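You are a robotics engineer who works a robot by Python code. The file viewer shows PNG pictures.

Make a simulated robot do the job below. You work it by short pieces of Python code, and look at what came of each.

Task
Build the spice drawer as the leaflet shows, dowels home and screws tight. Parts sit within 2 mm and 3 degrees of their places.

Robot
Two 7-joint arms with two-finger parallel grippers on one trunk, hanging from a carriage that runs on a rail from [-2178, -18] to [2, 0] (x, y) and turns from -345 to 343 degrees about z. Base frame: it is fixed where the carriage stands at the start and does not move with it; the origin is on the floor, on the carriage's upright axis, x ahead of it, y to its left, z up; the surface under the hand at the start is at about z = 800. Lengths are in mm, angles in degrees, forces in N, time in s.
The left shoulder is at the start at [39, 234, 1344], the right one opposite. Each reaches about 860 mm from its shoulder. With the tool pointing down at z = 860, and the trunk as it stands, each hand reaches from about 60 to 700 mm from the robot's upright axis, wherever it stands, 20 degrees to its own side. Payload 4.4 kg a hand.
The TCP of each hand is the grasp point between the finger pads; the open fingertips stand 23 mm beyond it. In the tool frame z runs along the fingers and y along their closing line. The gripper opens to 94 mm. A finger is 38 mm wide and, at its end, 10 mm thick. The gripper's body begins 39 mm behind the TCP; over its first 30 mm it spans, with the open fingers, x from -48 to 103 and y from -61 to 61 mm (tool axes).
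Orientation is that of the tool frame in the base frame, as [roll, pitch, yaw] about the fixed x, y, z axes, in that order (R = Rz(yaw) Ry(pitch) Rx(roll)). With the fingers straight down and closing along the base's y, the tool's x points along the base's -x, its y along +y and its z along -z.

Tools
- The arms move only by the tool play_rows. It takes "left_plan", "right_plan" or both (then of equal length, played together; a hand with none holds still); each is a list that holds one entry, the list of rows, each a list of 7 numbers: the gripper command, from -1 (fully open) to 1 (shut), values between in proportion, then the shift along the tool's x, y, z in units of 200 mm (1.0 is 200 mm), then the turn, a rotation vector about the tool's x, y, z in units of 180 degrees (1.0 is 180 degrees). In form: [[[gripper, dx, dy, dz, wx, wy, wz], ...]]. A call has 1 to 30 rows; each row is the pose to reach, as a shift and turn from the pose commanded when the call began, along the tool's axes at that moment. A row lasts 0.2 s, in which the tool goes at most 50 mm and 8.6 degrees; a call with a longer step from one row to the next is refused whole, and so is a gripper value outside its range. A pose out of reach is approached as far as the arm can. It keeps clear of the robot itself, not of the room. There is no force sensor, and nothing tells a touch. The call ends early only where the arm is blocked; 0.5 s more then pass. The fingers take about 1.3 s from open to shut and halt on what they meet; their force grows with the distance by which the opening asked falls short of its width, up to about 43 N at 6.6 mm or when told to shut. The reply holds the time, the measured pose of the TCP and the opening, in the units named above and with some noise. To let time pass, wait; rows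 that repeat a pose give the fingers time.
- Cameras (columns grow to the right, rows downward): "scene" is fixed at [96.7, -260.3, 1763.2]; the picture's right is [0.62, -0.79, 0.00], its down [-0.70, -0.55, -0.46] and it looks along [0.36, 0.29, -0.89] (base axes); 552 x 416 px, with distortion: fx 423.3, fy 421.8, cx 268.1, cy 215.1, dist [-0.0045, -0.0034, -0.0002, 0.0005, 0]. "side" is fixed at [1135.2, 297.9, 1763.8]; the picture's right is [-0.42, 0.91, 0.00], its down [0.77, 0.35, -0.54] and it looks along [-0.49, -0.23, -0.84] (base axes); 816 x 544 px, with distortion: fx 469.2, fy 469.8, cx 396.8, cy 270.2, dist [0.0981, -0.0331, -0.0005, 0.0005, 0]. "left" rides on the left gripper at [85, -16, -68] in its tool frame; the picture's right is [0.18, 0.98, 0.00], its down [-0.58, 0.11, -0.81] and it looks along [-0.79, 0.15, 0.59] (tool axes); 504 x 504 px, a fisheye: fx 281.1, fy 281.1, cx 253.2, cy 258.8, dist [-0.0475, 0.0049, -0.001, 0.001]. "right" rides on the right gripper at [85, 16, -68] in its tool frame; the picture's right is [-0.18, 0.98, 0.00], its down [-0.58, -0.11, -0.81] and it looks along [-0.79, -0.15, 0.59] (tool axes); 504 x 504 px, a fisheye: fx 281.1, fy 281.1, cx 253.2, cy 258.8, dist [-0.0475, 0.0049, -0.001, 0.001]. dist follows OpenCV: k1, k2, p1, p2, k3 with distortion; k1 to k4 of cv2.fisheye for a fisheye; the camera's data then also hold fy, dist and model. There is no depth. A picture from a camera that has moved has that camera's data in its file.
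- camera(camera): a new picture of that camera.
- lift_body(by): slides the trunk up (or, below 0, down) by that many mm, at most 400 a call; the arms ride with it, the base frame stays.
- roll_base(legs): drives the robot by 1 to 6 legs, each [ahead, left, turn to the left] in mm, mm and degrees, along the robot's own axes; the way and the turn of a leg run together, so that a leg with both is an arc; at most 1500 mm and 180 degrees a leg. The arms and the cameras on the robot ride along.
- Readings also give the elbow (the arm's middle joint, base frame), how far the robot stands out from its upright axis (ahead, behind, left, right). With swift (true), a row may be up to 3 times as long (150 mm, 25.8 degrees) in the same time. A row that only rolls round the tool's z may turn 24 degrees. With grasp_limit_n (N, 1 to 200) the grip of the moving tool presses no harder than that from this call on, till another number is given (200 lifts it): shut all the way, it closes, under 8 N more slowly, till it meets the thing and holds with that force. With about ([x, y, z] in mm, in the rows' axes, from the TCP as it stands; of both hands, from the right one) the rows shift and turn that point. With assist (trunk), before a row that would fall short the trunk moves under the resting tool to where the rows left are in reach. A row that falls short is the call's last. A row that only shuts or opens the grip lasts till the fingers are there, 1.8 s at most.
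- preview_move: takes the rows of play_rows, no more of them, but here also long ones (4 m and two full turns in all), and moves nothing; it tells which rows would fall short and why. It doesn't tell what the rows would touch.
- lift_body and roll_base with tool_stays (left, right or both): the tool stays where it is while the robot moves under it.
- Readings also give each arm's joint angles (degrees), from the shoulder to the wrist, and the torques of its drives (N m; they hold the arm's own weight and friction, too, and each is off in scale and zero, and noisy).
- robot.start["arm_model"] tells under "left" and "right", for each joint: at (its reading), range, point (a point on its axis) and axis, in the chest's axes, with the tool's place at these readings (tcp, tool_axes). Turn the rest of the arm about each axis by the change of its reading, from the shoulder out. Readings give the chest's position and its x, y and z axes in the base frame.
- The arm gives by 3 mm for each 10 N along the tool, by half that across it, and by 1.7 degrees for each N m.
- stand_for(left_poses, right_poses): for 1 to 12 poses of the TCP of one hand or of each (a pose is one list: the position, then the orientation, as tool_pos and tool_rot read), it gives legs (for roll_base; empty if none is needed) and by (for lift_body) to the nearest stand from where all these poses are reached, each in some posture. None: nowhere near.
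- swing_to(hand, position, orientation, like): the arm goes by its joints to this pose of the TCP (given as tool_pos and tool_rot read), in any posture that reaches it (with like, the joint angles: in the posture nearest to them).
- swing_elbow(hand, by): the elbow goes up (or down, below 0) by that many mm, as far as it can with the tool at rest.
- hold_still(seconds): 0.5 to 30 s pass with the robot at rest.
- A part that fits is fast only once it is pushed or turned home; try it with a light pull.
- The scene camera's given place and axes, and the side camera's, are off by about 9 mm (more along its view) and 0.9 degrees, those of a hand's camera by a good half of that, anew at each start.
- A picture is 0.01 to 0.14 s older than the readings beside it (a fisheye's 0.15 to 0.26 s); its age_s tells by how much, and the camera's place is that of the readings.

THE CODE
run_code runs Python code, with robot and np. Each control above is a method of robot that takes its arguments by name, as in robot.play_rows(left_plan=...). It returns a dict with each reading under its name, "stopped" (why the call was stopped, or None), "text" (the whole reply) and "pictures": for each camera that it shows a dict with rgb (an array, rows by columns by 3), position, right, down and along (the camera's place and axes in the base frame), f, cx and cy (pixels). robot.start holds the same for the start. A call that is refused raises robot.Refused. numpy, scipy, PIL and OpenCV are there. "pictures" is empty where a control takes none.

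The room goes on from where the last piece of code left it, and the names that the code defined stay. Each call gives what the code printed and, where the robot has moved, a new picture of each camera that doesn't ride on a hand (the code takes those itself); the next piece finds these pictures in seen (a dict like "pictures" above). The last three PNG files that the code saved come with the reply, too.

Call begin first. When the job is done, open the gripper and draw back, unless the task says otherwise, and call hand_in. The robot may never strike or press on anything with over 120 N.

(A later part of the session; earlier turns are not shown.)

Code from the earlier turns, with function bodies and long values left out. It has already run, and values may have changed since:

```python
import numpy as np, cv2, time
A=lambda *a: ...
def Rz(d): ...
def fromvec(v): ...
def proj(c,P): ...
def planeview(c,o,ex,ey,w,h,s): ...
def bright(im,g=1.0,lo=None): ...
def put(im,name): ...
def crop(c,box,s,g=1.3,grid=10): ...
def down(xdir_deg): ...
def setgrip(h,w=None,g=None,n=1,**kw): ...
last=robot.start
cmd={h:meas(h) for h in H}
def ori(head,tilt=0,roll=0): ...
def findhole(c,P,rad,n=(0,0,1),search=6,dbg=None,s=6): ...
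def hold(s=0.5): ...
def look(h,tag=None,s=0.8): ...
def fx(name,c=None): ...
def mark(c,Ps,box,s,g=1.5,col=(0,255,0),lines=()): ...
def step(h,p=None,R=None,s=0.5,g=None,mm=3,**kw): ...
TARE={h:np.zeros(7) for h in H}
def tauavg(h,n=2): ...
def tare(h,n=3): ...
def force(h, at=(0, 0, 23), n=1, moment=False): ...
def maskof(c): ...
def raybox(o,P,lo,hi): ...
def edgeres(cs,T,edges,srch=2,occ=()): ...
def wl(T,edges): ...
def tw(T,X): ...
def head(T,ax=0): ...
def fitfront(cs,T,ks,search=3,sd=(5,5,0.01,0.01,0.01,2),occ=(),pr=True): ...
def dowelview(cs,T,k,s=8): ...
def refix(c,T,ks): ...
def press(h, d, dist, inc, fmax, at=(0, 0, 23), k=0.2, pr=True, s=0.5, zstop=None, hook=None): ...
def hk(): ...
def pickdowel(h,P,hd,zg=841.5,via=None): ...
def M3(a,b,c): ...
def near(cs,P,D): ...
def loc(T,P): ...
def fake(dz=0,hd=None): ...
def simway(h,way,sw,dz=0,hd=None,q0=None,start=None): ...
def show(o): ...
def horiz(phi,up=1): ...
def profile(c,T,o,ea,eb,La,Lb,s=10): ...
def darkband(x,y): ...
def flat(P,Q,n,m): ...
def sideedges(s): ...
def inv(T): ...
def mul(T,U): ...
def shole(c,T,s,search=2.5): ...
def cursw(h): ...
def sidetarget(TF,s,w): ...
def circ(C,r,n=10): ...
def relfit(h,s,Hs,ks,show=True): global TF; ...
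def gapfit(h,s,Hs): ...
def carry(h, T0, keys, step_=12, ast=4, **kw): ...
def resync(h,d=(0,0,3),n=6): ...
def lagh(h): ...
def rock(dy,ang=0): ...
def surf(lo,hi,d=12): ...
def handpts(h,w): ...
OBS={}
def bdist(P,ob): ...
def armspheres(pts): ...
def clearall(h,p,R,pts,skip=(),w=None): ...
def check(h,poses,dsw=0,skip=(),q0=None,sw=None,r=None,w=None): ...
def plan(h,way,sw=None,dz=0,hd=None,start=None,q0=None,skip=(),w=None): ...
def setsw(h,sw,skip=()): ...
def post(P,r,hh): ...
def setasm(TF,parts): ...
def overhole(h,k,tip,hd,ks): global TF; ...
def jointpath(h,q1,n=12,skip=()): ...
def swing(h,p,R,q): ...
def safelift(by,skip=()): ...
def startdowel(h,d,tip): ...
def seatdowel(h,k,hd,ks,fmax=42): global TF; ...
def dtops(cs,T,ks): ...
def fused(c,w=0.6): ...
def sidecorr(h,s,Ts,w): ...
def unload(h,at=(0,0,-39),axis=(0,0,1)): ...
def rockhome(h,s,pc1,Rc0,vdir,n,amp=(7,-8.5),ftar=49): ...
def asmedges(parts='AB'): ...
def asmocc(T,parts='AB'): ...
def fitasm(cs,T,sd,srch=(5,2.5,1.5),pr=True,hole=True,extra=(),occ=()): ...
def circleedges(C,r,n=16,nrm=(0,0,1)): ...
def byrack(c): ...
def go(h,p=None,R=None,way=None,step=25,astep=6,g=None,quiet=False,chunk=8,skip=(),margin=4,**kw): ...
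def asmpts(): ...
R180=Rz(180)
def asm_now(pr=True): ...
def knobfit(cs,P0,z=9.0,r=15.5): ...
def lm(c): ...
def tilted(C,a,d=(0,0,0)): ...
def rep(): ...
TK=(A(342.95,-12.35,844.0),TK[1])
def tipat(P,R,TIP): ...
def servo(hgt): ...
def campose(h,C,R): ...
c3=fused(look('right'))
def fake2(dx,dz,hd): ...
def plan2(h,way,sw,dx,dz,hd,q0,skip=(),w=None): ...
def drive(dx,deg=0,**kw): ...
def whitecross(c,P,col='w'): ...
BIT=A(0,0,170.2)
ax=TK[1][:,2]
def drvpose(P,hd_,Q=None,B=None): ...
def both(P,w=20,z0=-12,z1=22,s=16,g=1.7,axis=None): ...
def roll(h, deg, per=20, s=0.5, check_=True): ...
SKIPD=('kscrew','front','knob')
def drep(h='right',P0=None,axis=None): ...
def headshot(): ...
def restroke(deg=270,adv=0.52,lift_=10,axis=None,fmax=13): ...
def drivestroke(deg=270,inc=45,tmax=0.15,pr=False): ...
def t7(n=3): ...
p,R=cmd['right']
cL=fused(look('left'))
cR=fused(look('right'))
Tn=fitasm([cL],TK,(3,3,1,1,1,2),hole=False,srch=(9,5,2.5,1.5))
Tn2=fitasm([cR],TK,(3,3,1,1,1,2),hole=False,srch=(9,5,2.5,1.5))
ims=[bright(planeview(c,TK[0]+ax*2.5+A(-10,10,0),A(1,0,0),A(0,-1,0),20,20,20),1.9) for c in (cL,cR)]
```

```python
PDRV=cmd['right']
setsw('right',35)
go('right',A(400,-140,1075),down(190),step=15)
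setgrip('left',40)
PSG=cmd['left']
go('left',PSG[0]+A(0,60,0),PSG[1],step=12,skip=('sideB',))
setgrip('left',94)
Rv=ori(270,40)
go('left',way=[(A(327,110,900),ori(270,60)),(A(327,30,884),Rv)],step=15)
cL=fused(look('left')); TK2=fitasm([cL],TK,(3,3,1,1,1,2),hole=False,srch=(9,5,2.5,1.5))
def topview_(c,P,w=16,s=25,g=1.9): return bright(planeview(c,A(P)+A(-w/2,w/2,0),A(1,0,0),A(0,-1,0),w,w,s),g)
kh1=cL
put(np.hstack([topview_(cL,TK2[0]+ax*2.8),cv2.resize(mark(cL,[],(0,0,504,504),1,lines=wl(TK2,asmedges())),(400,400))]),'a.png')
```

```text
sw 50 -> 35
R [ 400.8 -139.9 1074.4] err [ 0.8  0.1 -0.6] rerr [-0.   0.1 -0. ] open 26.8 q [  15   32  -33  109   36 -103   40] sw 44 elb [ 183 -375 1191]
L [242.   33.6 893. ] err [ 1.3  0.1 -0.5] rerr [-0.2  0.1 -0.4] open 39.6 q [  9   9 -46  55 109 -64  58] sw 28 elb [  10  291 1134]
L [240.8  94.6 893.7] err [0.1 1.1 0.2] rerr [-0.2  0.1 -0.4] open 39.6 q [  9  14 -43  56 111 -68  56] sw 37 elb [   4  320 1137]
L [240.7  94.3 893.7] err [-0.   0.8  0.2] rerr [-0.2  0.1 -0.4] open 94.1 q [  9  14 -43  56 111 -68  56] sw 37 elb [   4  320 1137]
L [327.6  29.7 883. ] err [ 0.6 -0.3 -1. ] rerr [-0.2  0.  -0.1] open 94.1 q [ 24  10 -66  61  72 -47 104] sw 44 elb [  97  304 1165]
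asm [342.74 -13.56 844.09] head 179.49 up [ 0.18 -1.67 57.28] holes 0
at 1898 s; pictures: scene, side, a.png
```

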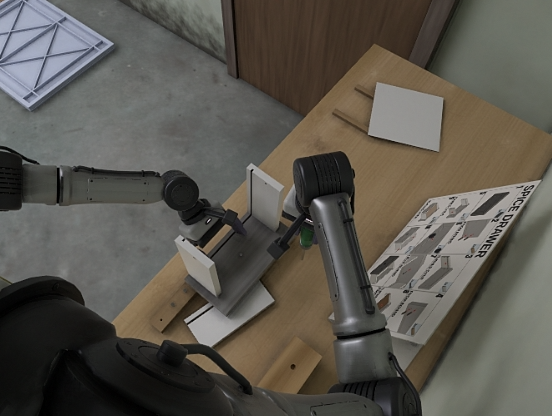

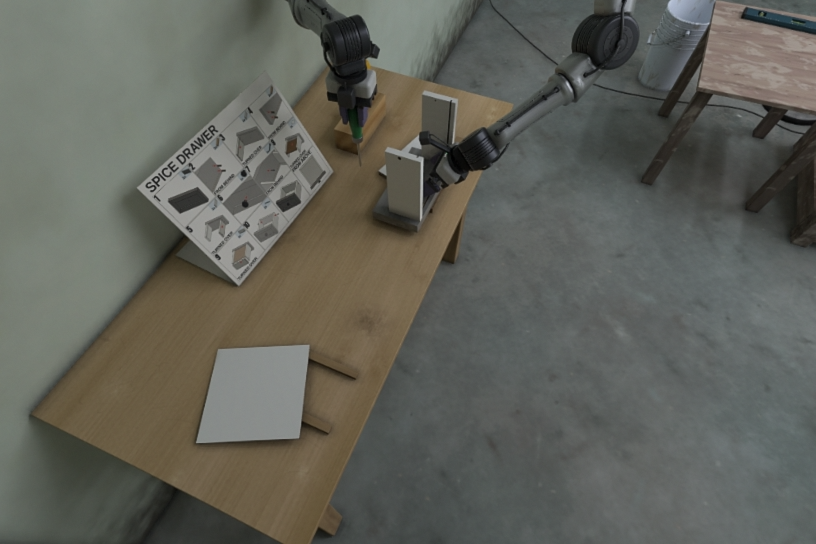

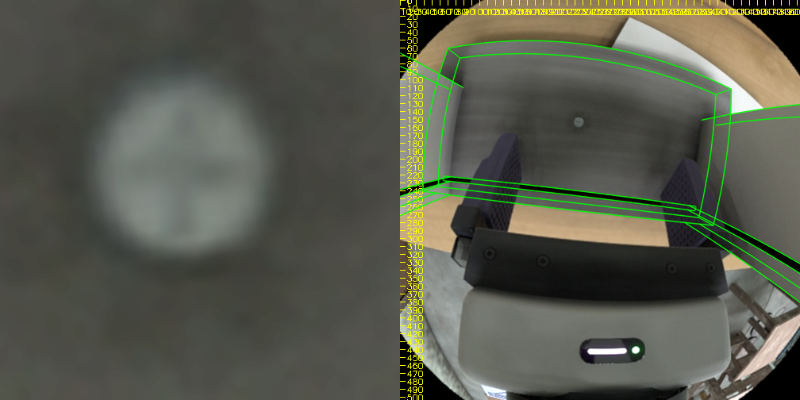

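```python
from scipy.ndimage import map_coordinates, gaussian_filter
def crossangle(c,P,e1=A(1,0,0),e2=A(0,1,0),r0=1.0,r1=2.3,srch=1.5,pr=False):
    w=14; s=20; im=planeview(c,A(P)-e1*w/2+e2*w/2,e1,-e2,w,w,s).astype(float).mean(2)
    th=np.linspace(0,2*np.pi,48,endpoint=False); rr=np.linspace(r0,r1,5); best=None
    for dx in np.arange(-srch,srch+.01,0.15):
        for dy in np.arange(-srch,srch+.01,0.15):
            X=(w/2+dx+rr[:,None]*np.cos(th))*s; Y=(w/2-dy-rr[:,None]*np.sin(th))*s
            v=map_coordinates(im,[Y,X],order=1); f=(-v*np.exp(4j*th)).mean()
            sc=abs(f)-0.5*abs((v*np.exp(1j*th)).mean())
            if best is None or sc>best[0]: best=(sc,np.degrees(np.angle(f))/4,dx,dy,abs(f))
    return round(best[1],1),A(P)+e1*best[2]+e2*best[3],round(best[4],2)
print(crossangle(c3,TK[0]+ax*8.6))
ims=[]
for P,Rv_ in ((A(327,30,884),Rv),(A(330,50,884),Rv),(A(320,70,884),Rv),(A(327,85,878),ori(270,30))):
    go('left',P,Rv_,step=12,quiet=True); c=fused(look('left')); print(crossangle(c,TK2[0]+ax*2.8)); ims.append(topview_(c,TK2[0]+ax*2.8,g=2.3))
put(np.hstack(ims),'a.png')
```

```text
(np.float64(20.8), array([342.65, -12.92, 852.6 ]), np.float64(5.37))
(np.float64(-3.8), array([342.14, -12.45, 846.89]), np.float64(1.5))
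(np.float64(-0.3), array([341.69, -12.75, 846.89]), np.float64(2.25))
(np.float64(-1.7), array([342.14, -12.6 , 846.89]), np.float64(3.25))
(np.float64(0.2), array([341.54, -13.05, 846.89]), np.float64(4.69))
at 1904 s; pictures: scene, side, a.png
```

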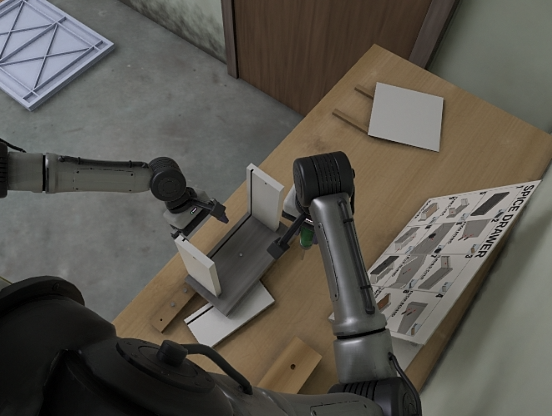

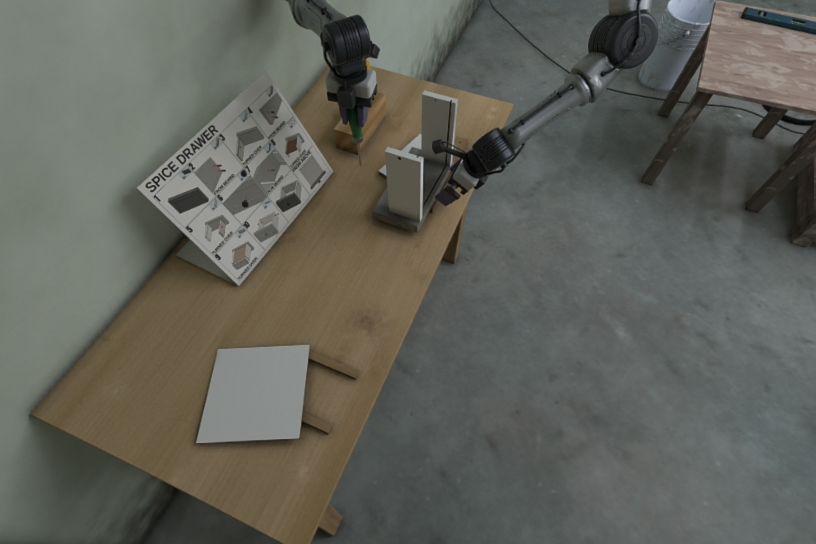

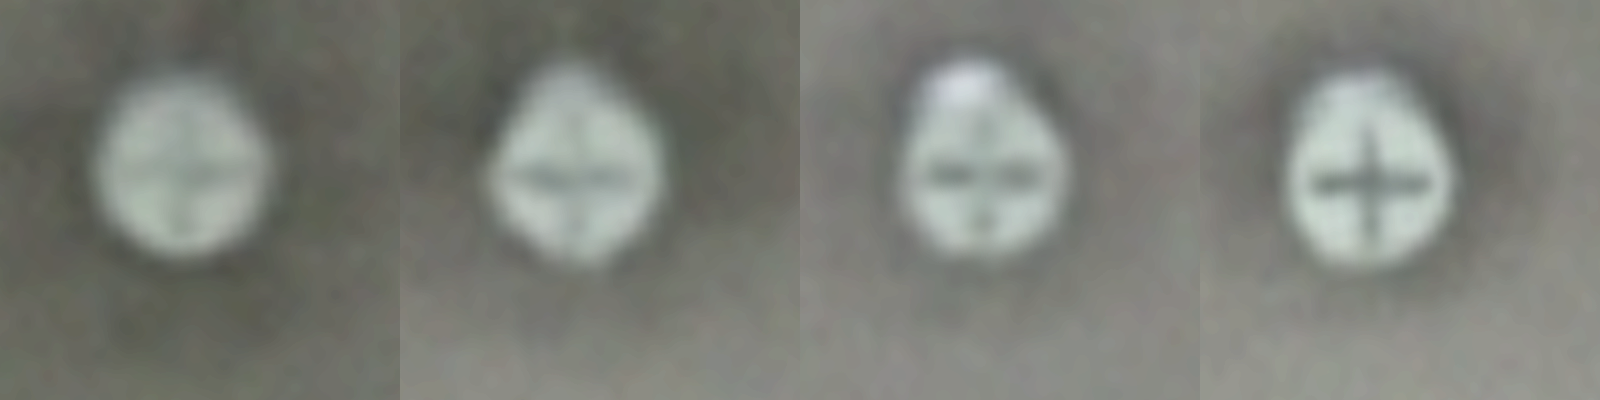

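```python
TK=(A(342.7,-13.3,844.0),TK2[1]); setasm(TK,'AB'); ax=TK[1][:,2]; Qk=fromvec(np.degrees(np.cross(A(0,0,1),ax)))
def steady(TK):
    RS=TK[1]@R180.T@ori(270,80); PS=tw(TK,(102.5,-47,48))
    setgrip('left',40)
    go('left',PS+A(0,70,0),RS,step=15,quiet=True)
    go('left',PS,RS,step=10,skip=('sideB',),quiet=True)
    cL=look('left'); Tn=fitasm([cL],TK,(3,3,1,0.5,0.5,0.5),hole=False)
    e=loc(cL['T'],tw(Tn,(102.5,-47,48))); p,R=cmd['left']; step('left',p+R@A(0,e[1],0),R)
    tare('left'); setgrip('left',g=1,grasp_limit_n=200); hold(0.5); print(force('left',at=(0,0,0),moment=True).round(2))
go('left',A(310,115,900),ori(270,60),step=15)
steady(TK)
HEAD=TK[0]+ax*2.9
go('right',A(343,-90,1075),down(210),step=15)
go('right',*drvpose(HEAD+ax*25,270),step=15)
go('right',*drvpose(HEAD+ax*25,360),astep=15,chunk=3)
go('right',*drvpose(HEAD+ax*4+A(-0.4,-0.8,0),360),step=8,skip=SKIPD)
im1,ex,cL,cR=both(HEAD); print(ex); put(im1,'a.png')
```

```text
L [310.3 114.9 900.3] err [ 0.3 -0.1  0.3] rerr [-0.2  0.1 -0.1] open 94.1 q [ 19  17 -53  60 100 -57  73] sw 47 elb [  56  350 1162]
L [310.1 114.9 900.3] err [ 0.1 -0.1  0.3] rerr [-0.1  0.1 -0.1] open 39.8 q [ 19  17 -53  60 100 -57  73] sw 47 elb [  55  350 1162]
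asm [342.43 -14.18 843.57] head 179.41 up [ 0.1  -1.58 57.28] holes 0
L [240.7  33.3 893.1] err [-0.4  0.1 -0.6] rerr [-0.5 -0.  -0.1] open 14.6 q [ 10  10 -49  55 112 -62  57] sw 31 elb [  15  297 1134]
[-0.63 -0.12  1.48  0.32 -0.08  0.13]
R [ 343.   -89.4 1075.1] err [0.  0.6 0.1] rerr [ 0.2  0.1 -0.1] open 26.8 q [  15   30  -43  116   34 -104   32] sw 43 elb [ 179 -367 1185]
R [ 344.1  -18.6 1041.6] err [ 0.8  0.5 -0.4] rerr [0.6 0.2 0. ] open 26.8 q [ 28  28 -62 106  38 -93 -16] sw 51 elb [ 236 -334 1198]
R [ 342.5  -18.5 1041.4] err [-0.8  0.6 -0.6] rerr [ 0.4  0.2 -0. ] open 26.8 q [ 44  32 -83 106  48 -82 -94] sw 70 elb [ 301 -342 1263]
R [ 342.5  -18.9 1021.1] err [-0.4  0.4  0.1] rerr [0.4 0.2 0.1] open 26.8 q [ 42  31 -84 104  47 -79 -95] sw 70 elb [ 294 -339 1256]
[array([-0.77, -0.64, -0.02]), array([0.2 , 0.98, 0.03])]
at 1924 s; pictures: scene, side, a.png
```

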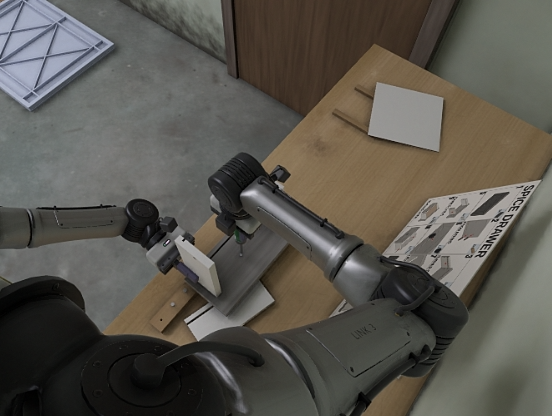

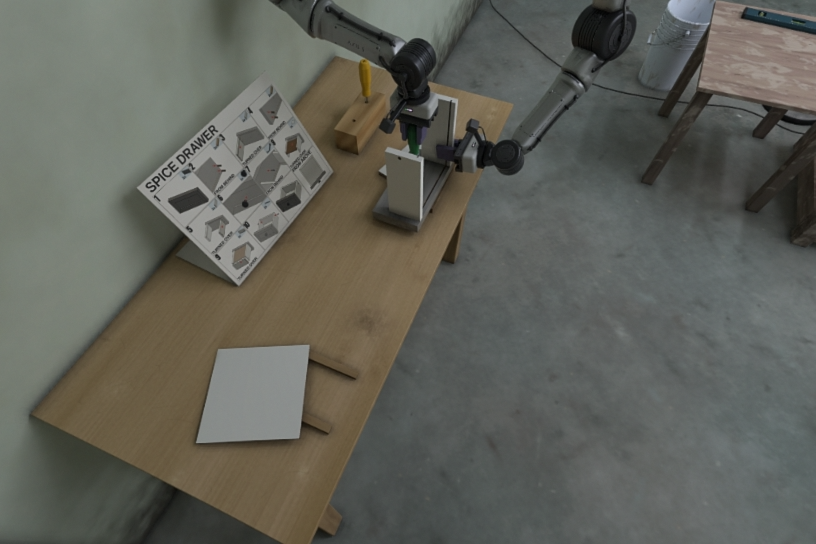

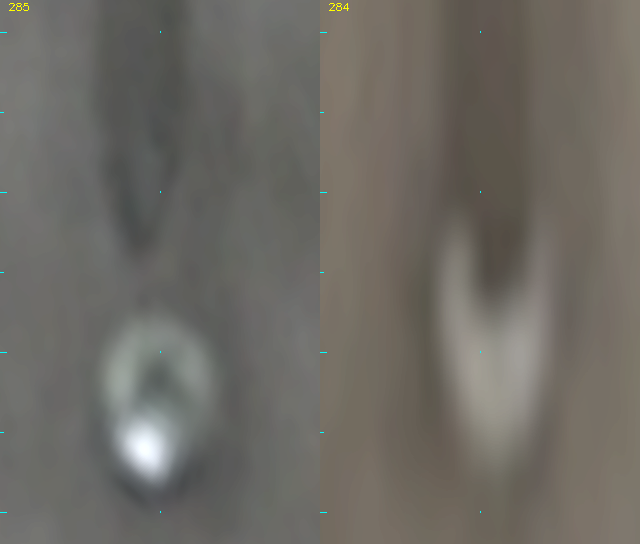

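```python
step('right',cmd['right'][0]+A(-1.6,0.5,0)-ax*1.5); tare('right')
im1,ex,cL,cR=both(HEAD)
log=press('right',-ax,12,1.5,6,at=BIT,k=0.3); drep()
im2,ex,cL,cR=both(HEAD); put(np.hstack([im1,im2]),'a.png')
```

```text
1.5 cmd [ 341.3  -18.7 1018. ] at [ 340.6  -17.6 1018.4] F [ 0.1 -0.1  0.9] 
 3.0 cmd [ 341.2  -18.6 1016.5] at [ 341.4  -18.1 1017.4] F [ 0.  -0.1  0.2] 
 4.5 cmd [ 341.2  -18.6 1015. ] at [ 340.   -17.8 1015.7] F [ 0.2 -0.1 -0.1] 
 6.0 cmd [ 341.2  -18.6 1013.5] at [ 341.3  -17.7 1013.3] F [-0.1  0.   1. ] 
 7.5 cmd [ 341.2  -18.5 1012. ] at [ 341.5  -17.6 1013.3] F [-0.5 -0.5  5.8] 
 9.0 cmd [ 341.2  -18.5 1010.5] at [ 341.8  -17.5 1013.3] F [-0.9 -0.8  8.5] 
hd    0 tip -3.7 F [-0.9 -0.8  8.5] t7 0.05 lag 0.1 q7 -95 q6 -79 sw 70
WARN cmd off [ 1.1 -0.   3.1]
at 1933 s; pictures: scene, side, a.png
```

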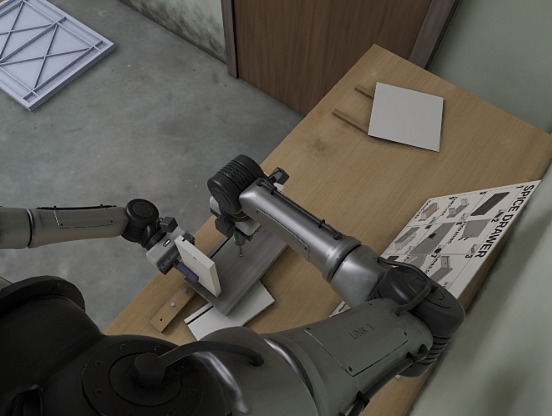

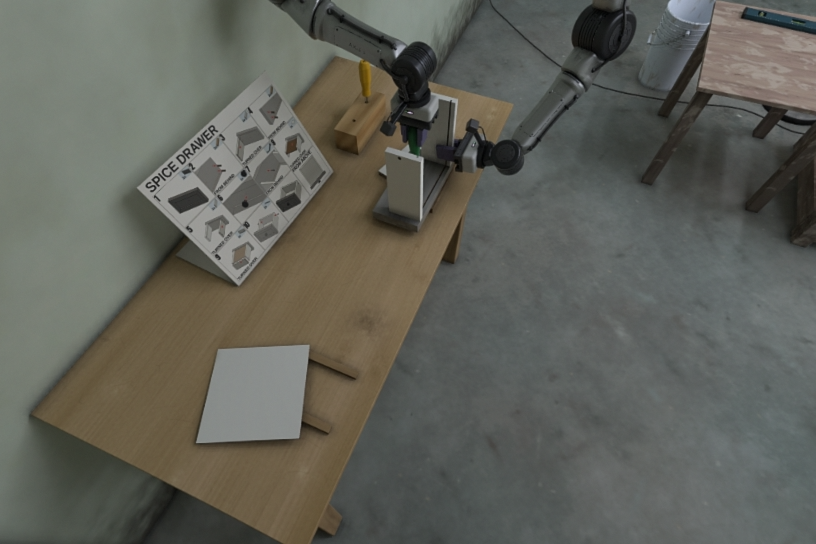

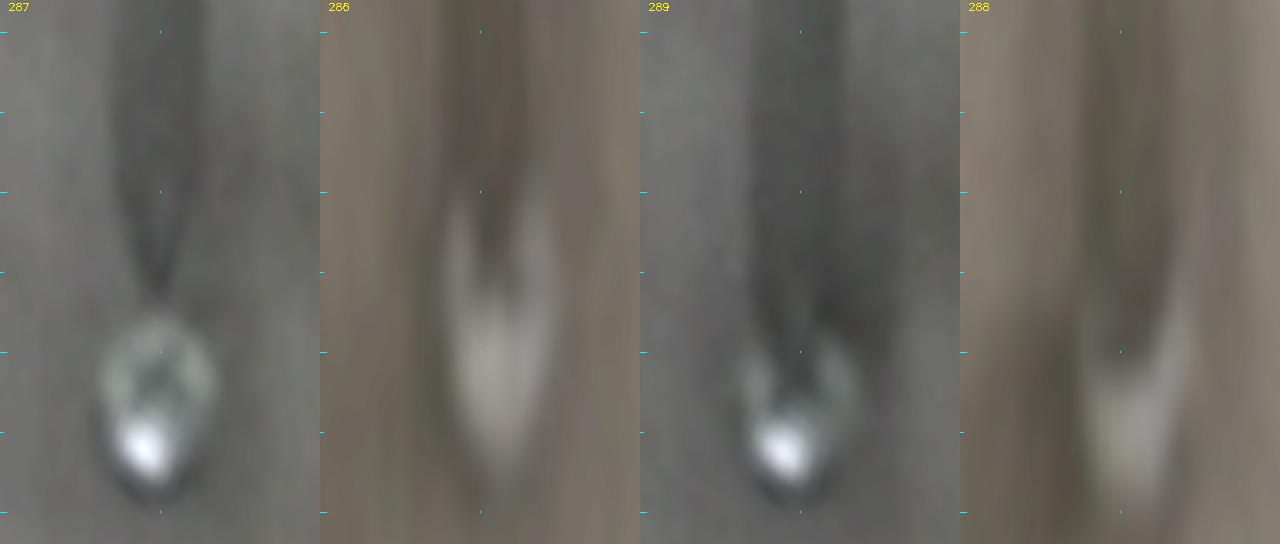

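```python
log=press('right',-ax,9,1.5,29,at=BIT,k=0.3)
for i in range(10):
    roll('right',3); f,t=drep(); t=t7(3); print('      t7 %.2f'%t, last['right_opening'])
    if t>1.05: break
```

```text
1.5 cmd [ 341.1  -18.5 1009. ] at [ 341.4  -16.8 1013.7] F [-1.  -1.8 13.3] 
 3.0 cmd [ 340.9  -18.7 1007.5] at [ 340.9  -16.7 1013.7] F [-0.8 -1.9 15.4] 
 4.5 cmd [ 340.8  -18.9 1006. ] at [ 341.2  -17.  1013.7] F [-1.1 -2.  18. ] 
 6.0 cmd [ 340.5  -19.1 1004.5] at [ 341.7  -17.  1013.6] F [-1.7 -1.7 22.2] 
 7.5 cmd [ 340.2  -19.3 1003. ] at [ 341.5  -16.7 1013.6] F [-1.3 -2.7 27.7] 
 9.0 cmd [ 339.9  -19.6 1001.5] at [ 341.5  -17.2 1013.6] F [-1.2 -2.3 29.6] 
hd  357 tip -3.5 F [-1.  -2.  28.4] t7 0.04 lag 0.3 q7 -93 q6 -79 sw 70
      t7 -0.01 26.8
hd  354 tip -3.5 F [-1.1 -1.7 29. ] t7 0.03 lag 0.4 q7 -90 q6 -79 sw 69
      t7 0.03 26.8
hd  351 tip -3.5 F [-1.4 -1.1 28.2] t7 0.09 lag 0.4 q7 -88 q6 -79 sw 69
      t7 0.03 26.8
hd  348 tip -3.3 F [-1.9 -1.8 28.5] t7 0.01 lag -0.0 q7 -85 q6 -80 sw 68
      t7 0.01 26.8
hd  345 tip -3.4 F [-1.5 -1.4 28.4] t7 0.02 lag 0.2 q7 -82 q6 -80 sw 67
      t7 -0.03 26.8
hd  342 tip -3.3 F [-1.2 -1.9 28.6] t7 -0.05 lag 0.2 q7 -80 q6 -81 sw 67
      t7 -0.06 26.8
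hd  339 tip -2.0 F [-1.3 -1.7 28.6] t7 -0.06 lag 0.1 q7 -77 q6 -81 sw 66
      t7 -0.06 26.8
hd  336 tip -2.0 F [-0.8 -2.1 28.7] t7 0.01 lag 0.4 q7 -75 q6 -81 sw 65
      t7 0.02 26.8
hd  333 tip -2.0 F [-0.6 -2.  28.6] t7 -0.03 lag -0.0 q7 -72 q6 -82 sw 65
      t7 0.01 26.8
hd  330 tip -2.1 F [-1.  -1.4 28.5] t7 0.02 lag 0.2 q7 -69 q6 -82 sw 64
      t7 0.03 26.8
at 1960 s; pictures: scene, side
```

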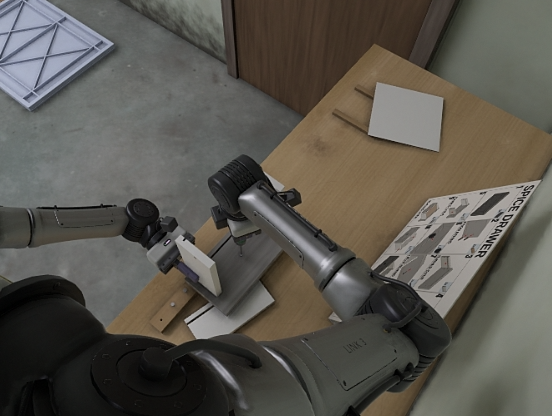

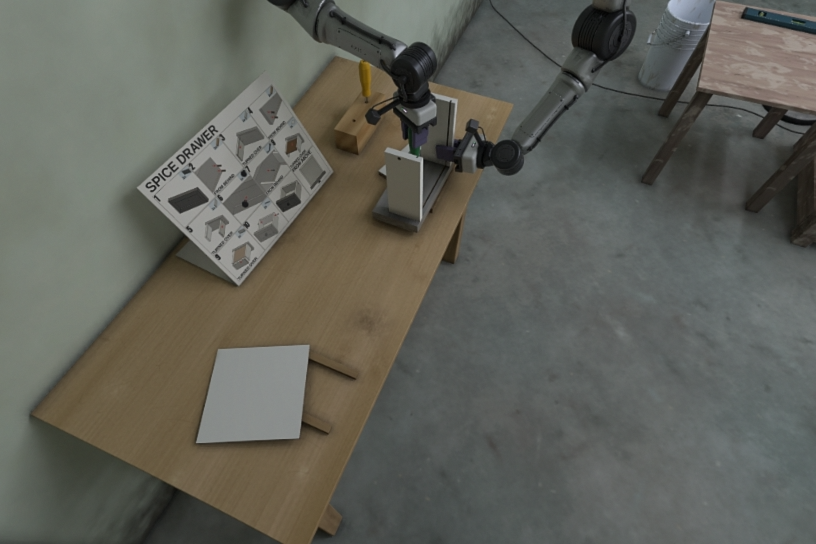

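```python
step('right',cmd['right'][0]+ax*7.5+A(1.0,0.9,0),mm=2); drep()
for i in range(20):
    roll('right',5); f,t=drep()
    if t>0.15: break
im2,ex,cL,cR=both(HEAD); put(im2,'a.png')
```

```text
hd  330 tip -2.0 F [ 0.2 -0.4 11.3] t7 0.00 lag 0.2 q7 -69 q6 -82 sw 64
hd  325 tip -2.6 F [-0.1 -0.6 11.1] t7 -0.03 lag 0.3 q7 -65 q6 -83 sw 63
hd  320 tip -2.6 F [ 0.3  0.2 12.1] t7 0.07 lag 0.3 q7 -60 q6 -83 sw 62
hd  315 tip -2.6 F [ 0.3 -0.2 12.6] t7 -0.07 lag 0.2 q7 -56 q6 -84 sw 61
hd  310 tip -5.1 F [0.7 0.4 8.3] t7 -0.02 lag 0.2 q7 -52 q6 -84 sw 60
hd  305 tip -5.1 F [1.1 0.5 7.9] t7 -0.01 lag -0.0 q7 -47 q6 -85 sw 58
hd  300 tip -4.7 F [0.6 0.7 8. ] t7 0.00 lag 0.6 q7 -44 q6 -85 sw 57
hd  295 tip -4.2 F [ 0.8 -0.3  9.4] t7 0.26 lag 0.7 q7 -39 q6 -86 sw 56
WARN cmd off [1.6 1.8 3.6]
at 1970 s; pictures: scene, side, a.png
```

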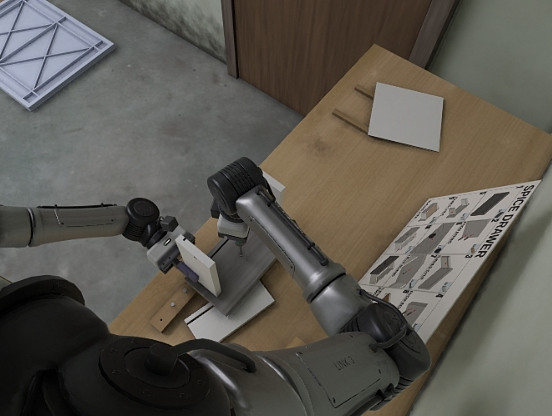

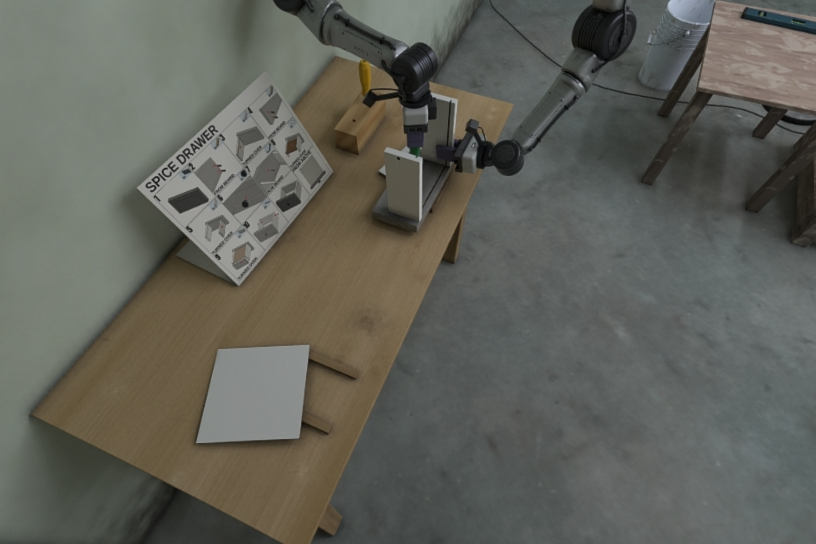

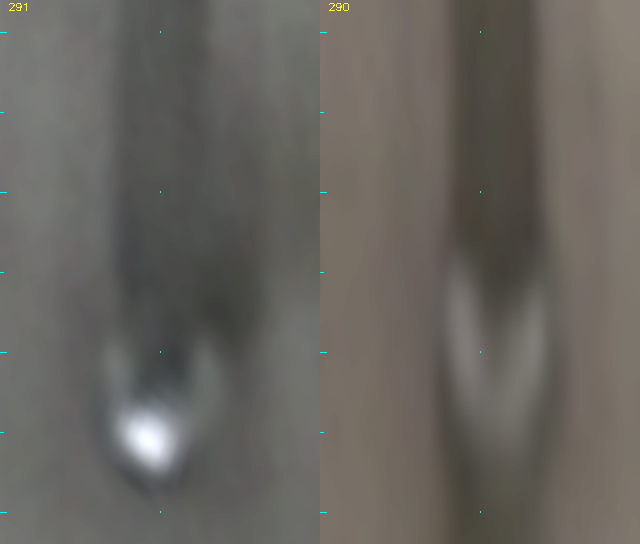

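```python
roll('right',-2)
log=press('right',-ax,9,1.5,29,at=BIT,k=0.3,pr=False); drep()
for i in range(12):
    roll('right',2); f,t=drep(); t=t7(3); print('      t7 %.2f'%t, last['right_opening'])
    if t>1.05: break
```

```text
hd  297 tip -4.7 F [-0.9 -1.9 28.3] t7 -0.04 lag 0.2 q7 -41 q6 -86 sw 57
hd  295 tip -4.7 F [-0.4 -1.9 28.5] t7 0.37 lag 0.9 q7 -40 q6 -86 sw 56
      t7 0.34 26.8
hd  293 tip -4.0 F [-0.7 -1.7 28.1] t7 0.77 lag 1.6 q7 -39 q6 -86 sw 56
      t7 0.72 26.8
hd  291 tip -5.6 F [-0.8 -1.6 28.3] t7 0.95 lag 1.8 q7 -37 q6 -86 sw 55
      t7 0.89 26.8
hd  289 tip -5.6 F [-0.3 -1.3 28. ] t7 0.87 lag 2.0 q7 -35 q6 -87 sw 55
      t7 0.91 26.9
hd  287 tip -5.7 F [-0.7 -1.8 28. ] t7 0.89 lag 1.8 q7 -34 q6 -87 sw 54
      t7 0.89 26.9
hd  285 tip -5.7 F [-1.  -1.6 27.5] t7 0.88 lag 1.9 q7 -32 q6 -87 sw 54
      t7 0.86 26.9
hd  283 tip -5.6 F [-0.2 -1.8 28. ] t7 0.62 lag 1.8 q7 -30 q6 -87 sw 54
      t7 0.81 26.9
hd  281 tip -5.7 F [ 0.  -1.6 27.5] t7 0.96 lag 2.0 q7 -29 q6 -88 sw 53
      t7 0.93 26.9
hd  279 tip -5.6 F [ 0.3 -1.2 27. ] t7 0.84 lag 1.8 q7 -27 q6 -88 sw 52
      t7 0.86 26.9
hd  277 tip -5.5 F [ 0.2 -1.8 27.8] t7 0.91 lag 2.1 q7 -26 q6 -88 sw 52
      t7 0.84 26.9
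hd  275 tip -5.2 F [-0.3 -1.3 27.4] t7 0.96 lag 2.2 q7 -24 q6 -89 sw 52
      t7 0.90 26.9
hd  273 tip -4.8 F [-0.2 -1.3 27. ] t7 0.92 lag 1.8 q7 -22 q6 -89 sw 51
      t7 0.93 26.9
at 2002 s; pictures: scene, side
```

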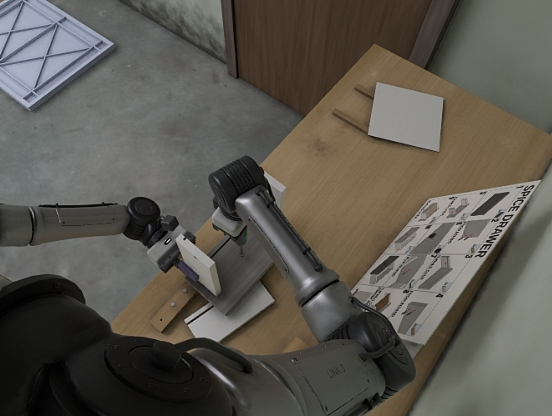

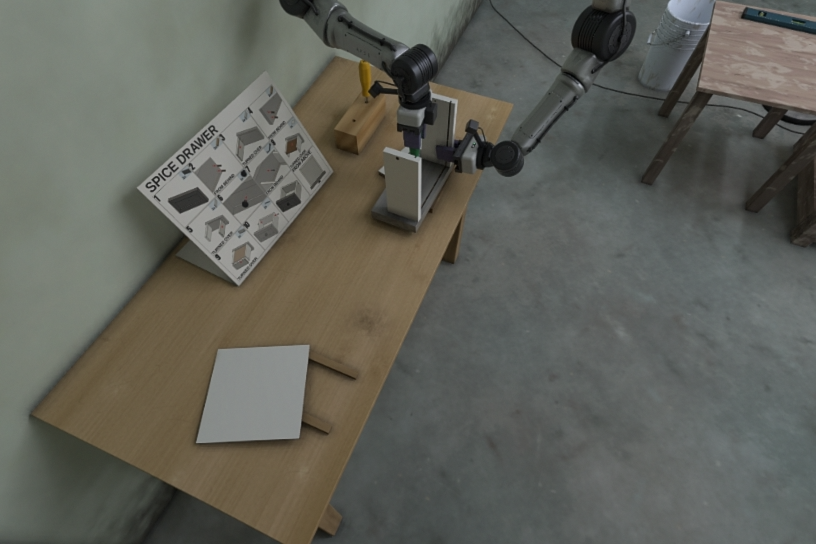

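```python
roll('right',-4); drep()
unload('right',at=BIT,axis=ax)
p,R=cmd['right']; step('right',p+ax*30,R,mm=4)
cL=fused(look('left')); print(crossangle(cL,HEAD))
go('right',cmd['right'][0]+A(0,0,30),down(200),astep=12,chunk=3)
setsw('right',30)
go('right',A(400,-140,1075),down(190),step=15)
def unsteady():
    setgrip('left',40); p,R=cmd['left']; go('left',p+A(0,60,0),R,step=12,skip=('sideB',),quiet=True); setgrip('left',94)
unsteady()
go('left',way=[(A(320,115,900),ori(270,60)),(A(327,85,878),ori(270,30))],step=15)
cL=fused(look('left')); TK2=fitasm([cL],TK,(3,3,1,1,1,2),hole=False,srch=(9,5,2.5,1.5))
print(crossangle(cL,TK2[0]+ax*2.8)); put(topview_(cL,TK2[0]+ax*2.8,g=2.3),'a.png')
```

```text
hd  277 tip -5.4 F [ 0.  -1.1 28.2] t7 -0.03 lag 0.2 q7 -24 q6 -88 sw 52
unloaded [ 0.8 -0.2  0.4] err [-0.7  1.6  0.2]
(np.float64(-19.4), array([342.26, -13.38, 846.9 ]), np.float64(2.39))
Traceback (most recent call last):
  File "code179", line 5, in <module>
    go('right',cmd['right'][0]+A(0,0,30),down(200),astep=12,chunk=3)
    ~~^^^^^^^^^^^^^^^^^^^^^^^^^^^^^^^^^^^^^^^^^^^^^^^^^^^^^^^^^^^^^^
Refused: row 1 steps farther than a row can; nothing moved
at 2011 s; pictures: scene, side
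```

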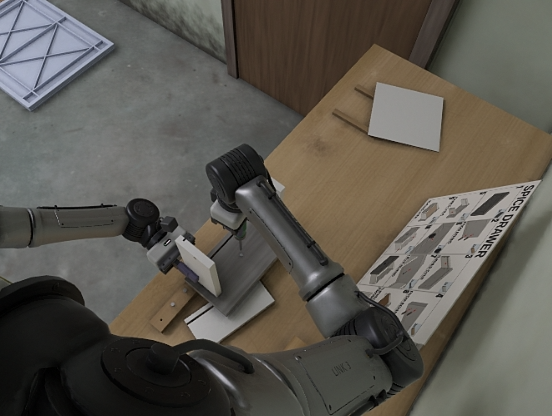

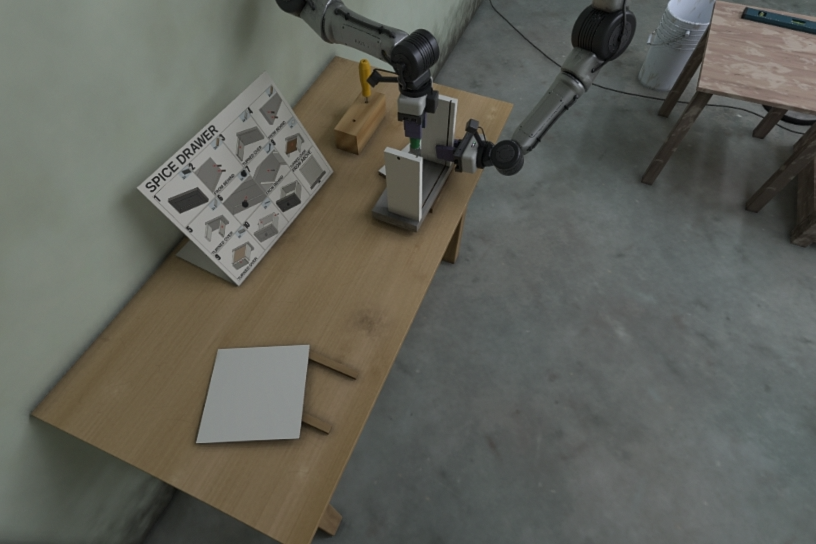

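```python
p,R=cmd['right']
step('right',p-ax*26,R@Rz(-5),mm=4)
log=press('right',-ax,9,1.5,8,at=BIT,k=0.3,pr=False); drep()
roll('right',3); drep()
for i in range(7):
    roll('right',2); f,t=drep(); t=t7(3); print('      t7 %.2f'%t, last['right_opening'])
    if t>0.8 or f[2]>13: break
```

```text
hd  282 tip -3.7 F [-0.7 -1.3  8. ] t7 0.01 lag 0.2 q7 -28 q6 -88 sw 53
hd  279 tip -3.7 F [-1.2 -1.5 11.5] t7 -0.04 lag 0.2 q7 -26 q6 -89 sw 52
hd  277 tip -3.7 F [-1.4 -1.4 10.7] t7 0.09 lag 0.5 q7 -24 q6 -89 sw 52
      t7 0.10 26.8
hd  275 tip -4.4 F [-0.5 -1.  10.8] t7 0.05 lag 0.9 q7 -23 q6 -89 sw 51
      t7 0.48 26.8
hd  273 tip -4.4 F [-0.3 -1.8 13.4] t7 0.65 lag 0.6 q7 -21 q6 -89 sw 51
      t7 0.46 26.8
at 2025 s; pictures: scene, side
```

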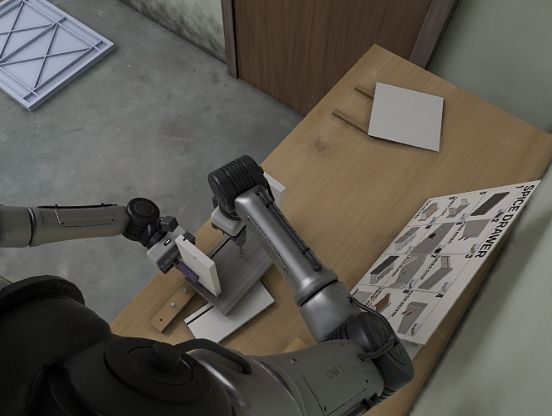

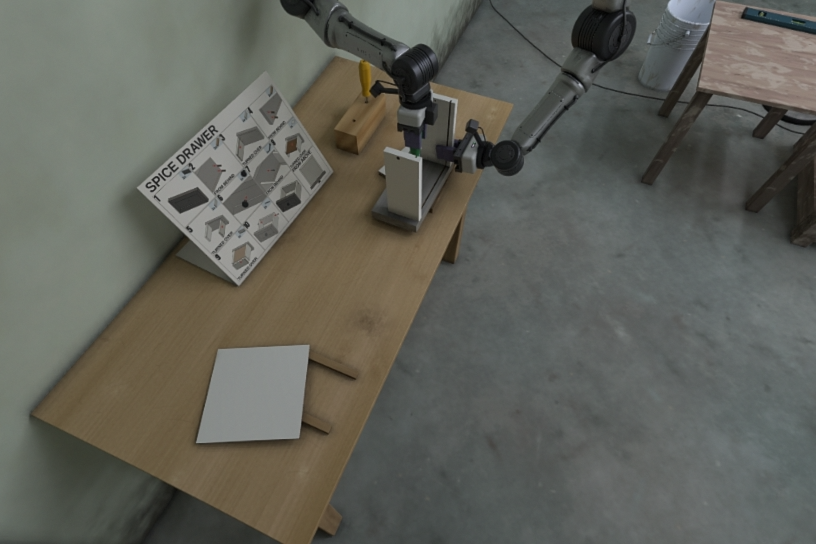

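```python
roll('right',-4)
log=press('right',-ax,13,1.5,35,at=BIT,k=0.3,pr=False); drep()
roll('right',4)
for i in range(8):
    roll('right',7); f,t=drep(); t=t7(4); print('      t7 %.2f'%t, last['right_opening'])
    if t>1.08: break
```

```text
hd  277 tip -5.4 F [-1.8 -2.5 36.9] t7 0.13 lag 0.3 q7 -24 q6 -88 sw 51
hd  266 tip -4.8 F [-1.4 -2.5 35.5] t7 0.93 lag 1.8 q7 -16 q6 -89 sw 49
      t7 0.90 27.0
hd  259 tip -4.9 F [-0.6 -1.7 35.2] t7 1.04 lag 1.9 q7 -11 q6 -90 sw 47
      t7 0.96 26.8
hd  252 tip -5.9 F [-0.2 -1.8 35.2] t7 1.02 lag 2.1 q7 -5 q6 -91 sw 45
      t7 1.03 26.9
hd  245 tip -6.6 F [-0.2 -1.4 35. ] t7 1.09 lag 2.3 q7 0 q6 -92 sw 44
      t7 1.07 26.9
hd  238 tip -6.2 F [ 0.3 -1.6 34.4] t7 1.09 lag 2.2 q7 6 q6 -92 sw 42
      t7 1.07 26.9
hd  231 tip -6.5 F [ 0.5 -1.9 33.6] t7 1.10 lag 1.9 q7 12 q6 -93 sw 39
      t7 1.11 26.9
at 2052 s; pictures: scene, side
```

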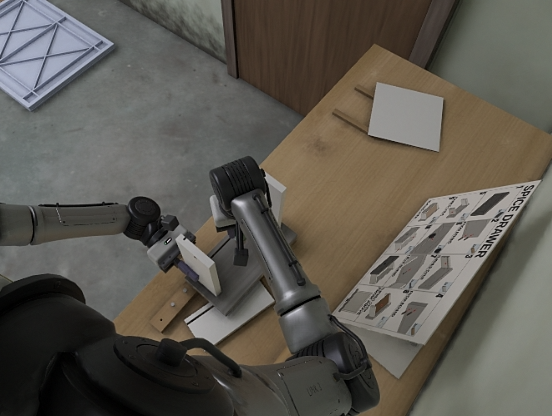

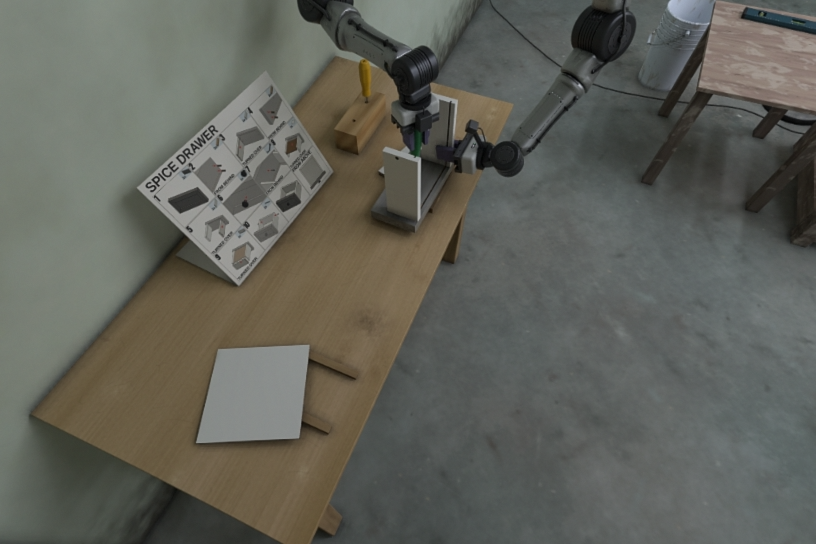

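```python
roll('right',-5); drep()
unload('right',at=BIT,axis=ax)
p,R=cmd['right']; step('right',p+ax*30,R,mm=4)
cL=fused(look('left')); print(crossangle(cL,HEAD))
resync('right')
go('right',A(343,-30,1075),down(200))
def unsteady():
    setgrip('left',40); p,R=cmd['left']; go('left',p+A(0,60,0),R,step=12,skip=('sideB',),quiet=True); setgrip('left',94)
unsteady()
cL=fused(look('left')); TK=fitasm([cL],TK,(3,3,1,1,1,2),hole=False,srch=(9,5,2.5,1.5)); setasm(TK,'AB'); del OBS['kscrew']
go('left',way=[(A(240,200,920),ori(270,60)),(A(230,260,1000),ori(200,0))],step=20)
setsw('right',28)
go('right',A(343,-130,1080),down(185),step=15)
```

```text
hd  236 tip -6.6 F [ 0.4 -1.3 33.4] t7 0.04 lag -0.3 q7 10 q6 -93 sw 40
unloaded [ 0.9 -0.   0.8] err [-1.5  1.2 -0.1]
(np.float64(28.4), array([342.11, -13.83, 846.9 ]), np.float64(1.37))
resync [ 0.02 -0.11  0.8   0.27 -0.06  0.2 ] [0.43 0.28 0.62]
R [ 344.6  -29.9 1075.5] err [1.6 0.1 0.5] rerr [-0.3  0.5  0.1] open 26.8 q [  16   19  -42  111   26 -109   40] sw 30 elb [ 174 -297 1156]
L [240.9  32.6 894.8] err [-0.2 -0.6  1.1] rerr [ 0.   0.2 -0.4] open 39.8 q [ 10  10 -49  55 112 -62  58] sw 31 elb [  15  295 1138]
L [241.6  94.1 894. ] err [0.5 0.9 0.3] rerr [ 0.1  0.3 -0.4] open 94.1 q [ 10  15 -46  56 114 -68  56] sw 40 elb [  11  328 1143]
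asm [342.54 -14.8  843.1 ] head 179.04 up [ 0.05 -1.99 57.27] holes 0
L [231.5 260.7 999.2] err [ 1.5  0.7 -0.8] rerr [ 0.   0.2 -0.2] open 94.1 q [ 29  45 -75 112  40 -78  74] sw 74 elb [  34  506 1255]
sw 31 -> 31
R [ 343.5 -129.5 1079.8] err [ 0.5  0.5 -0.2] rerr [0.3 0.2 0.1] open 26.8 q [   6   28  -29  119   30 -108   46] sw 37 elb [ 136 -370 1168]
at 2080 s; pictures: scene, side
```

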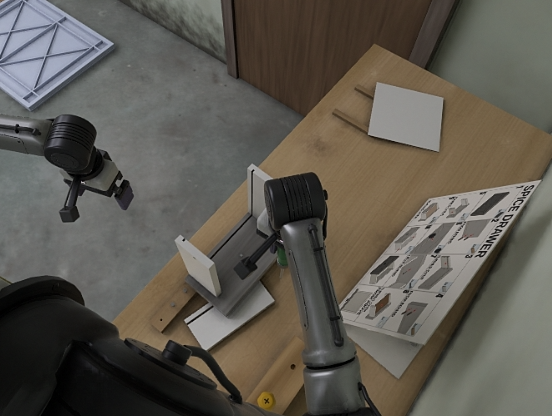

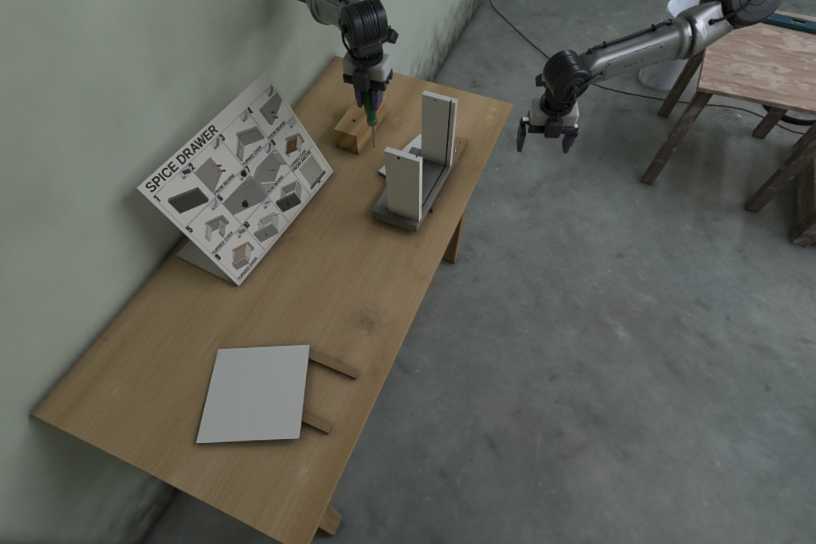

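```python
safelift(65)
drive(-150)
resync('right',n=4)
setsw('right',15)
GHOLE=A(216.9,-255.2,870.5)
Rg0=down(181.5)
go('right',GHOLE+A(0,0,170+14),Rg0,step=15)
c=fused(look('right')); o=findhole(c,GHOLE,5,search=3); print(o['P'],o['r'],o['rms'])
put(mark(c,[o['P'],tw(c['T'],BIT),tw(c['T'],BIT)-A(0,0,14)],(225,65,285,135),9,1.4),'r.png')
```

```text
L [ 231.2  261.  1064.4] err [ 1.2  1.  -0.6] rerr [ 0.1  0.3 -0.3] open 94.1 q [ 29  45 -75 112  40 -78  74] sw 74 elb [  33  505 1319]
R [ 343.2 -128.9 1145.1] err [0.2 1.1 0.1] rerr [0.2 0.2 0.1] open 26.8 q [   7   28  -30  119   30 -108   47] sw 37 elb [ 134 -371 1234]
['time: 2082.5', 'trunk travel left (down, up): [-701.0, 69.0]', 'robot x, y, heading: [-201.3, -3.0, 12.0]', 'stands out: [415.0, 94.0, 551.0, 477.0]', 'chest position: [-200.1, -2.0, 1563.7]', 'chest axes: [[0.9788, 0.2049, -0.0001], [-0.2049, 0.9788, -0.0001], [0.0001, 0.0001, 1.0]]']
L [  80.9  260.3 1064.5] err [0. 0. 0.] rerr [0. 0. 0.] open 94.1 q [ 29  45 -75 112  40 -78  74] sw 74 elb [-115  502 1320]
R [ 194.9 -129.4 1144.2] err [0. 0. 0.] rerr [0. 0. 0.] open 26.8 q [   7   28  -30  119   30 -108   47] sw 37 elb [ -14 -370 1233]
resync [-0.38 -0.62  0.04  0.07 -0.   -0.02] [0.81 0.14 0.37]
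sw 39 -> 17
R [ 215.7 -255.9 1055.6] err [-1.2 -0.7  1.1] rerr [-0.2 -0.1  0.1] open 26.8 q [ -6  22  -4 104  21 -96  19] sw 32 elb [ -94 -357 1215]
[ 215.92 -254.72  870.5 ] 4.702234649106347 0.8504094358565607
at 2093 s; pictures: scene, side, r.png
```

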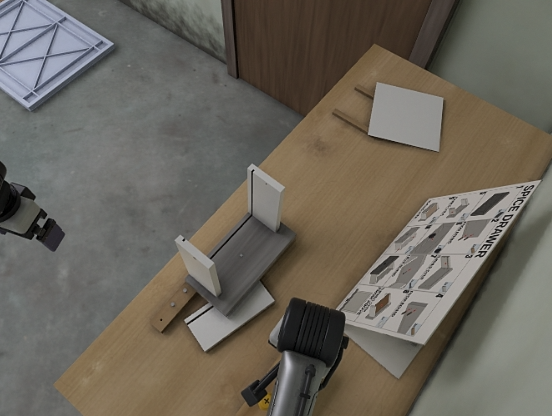

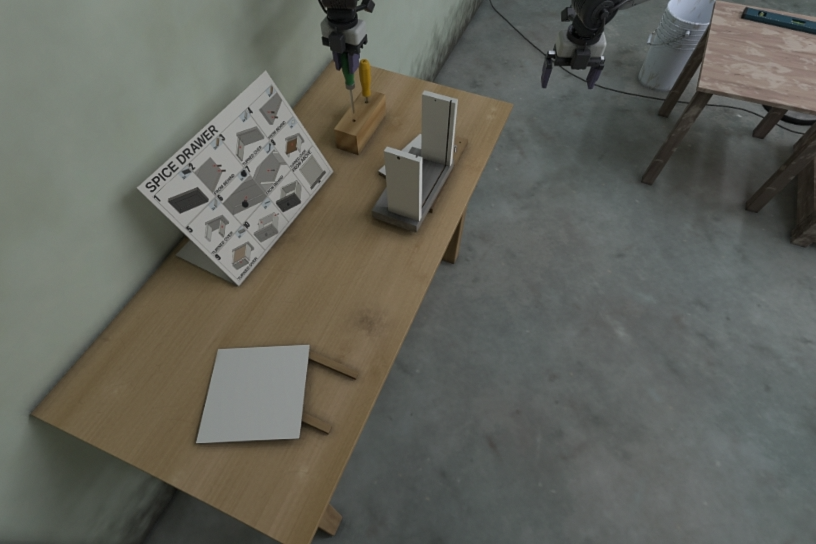

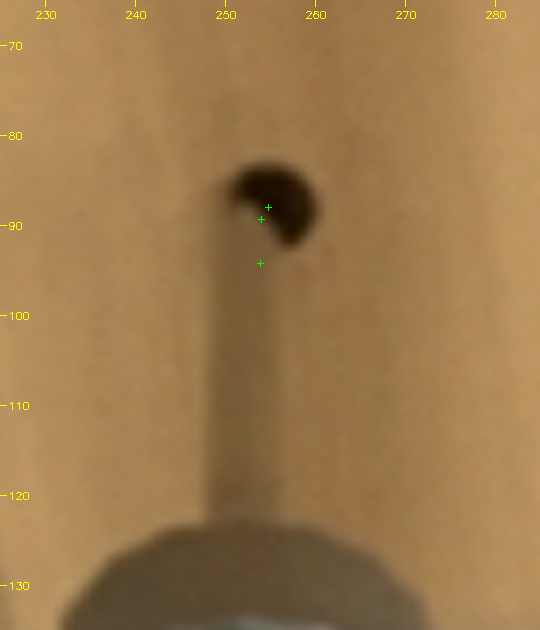

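```python
go('right',GHOLE+A(0,14,170+16),Rg0,step=15)
c=fused(look('right'))
s_=fx('side'); u,v=proj(s_,A(218,-245,930)).astype(int)
put(np.hstack([mark(c,[tw(c['T'],BIT)],(225,65,285,135),9,1.6),mark(s_,[tw(c['T'],BIT)],(u-25,v-35,u+25,v+35),9,1.5)]),'r.png')
```

```text
R [ 215.8 -240.5 1057.7] err [-1.1  0.7  1.2] rerr [-0.2 -0.1  0.1] open 26.8 q [ -6  21  -5 105  20 -96  20] sw 30 elb [ -93 -351 1214]
at 2094 s; pictures: scene, side, r.png
```

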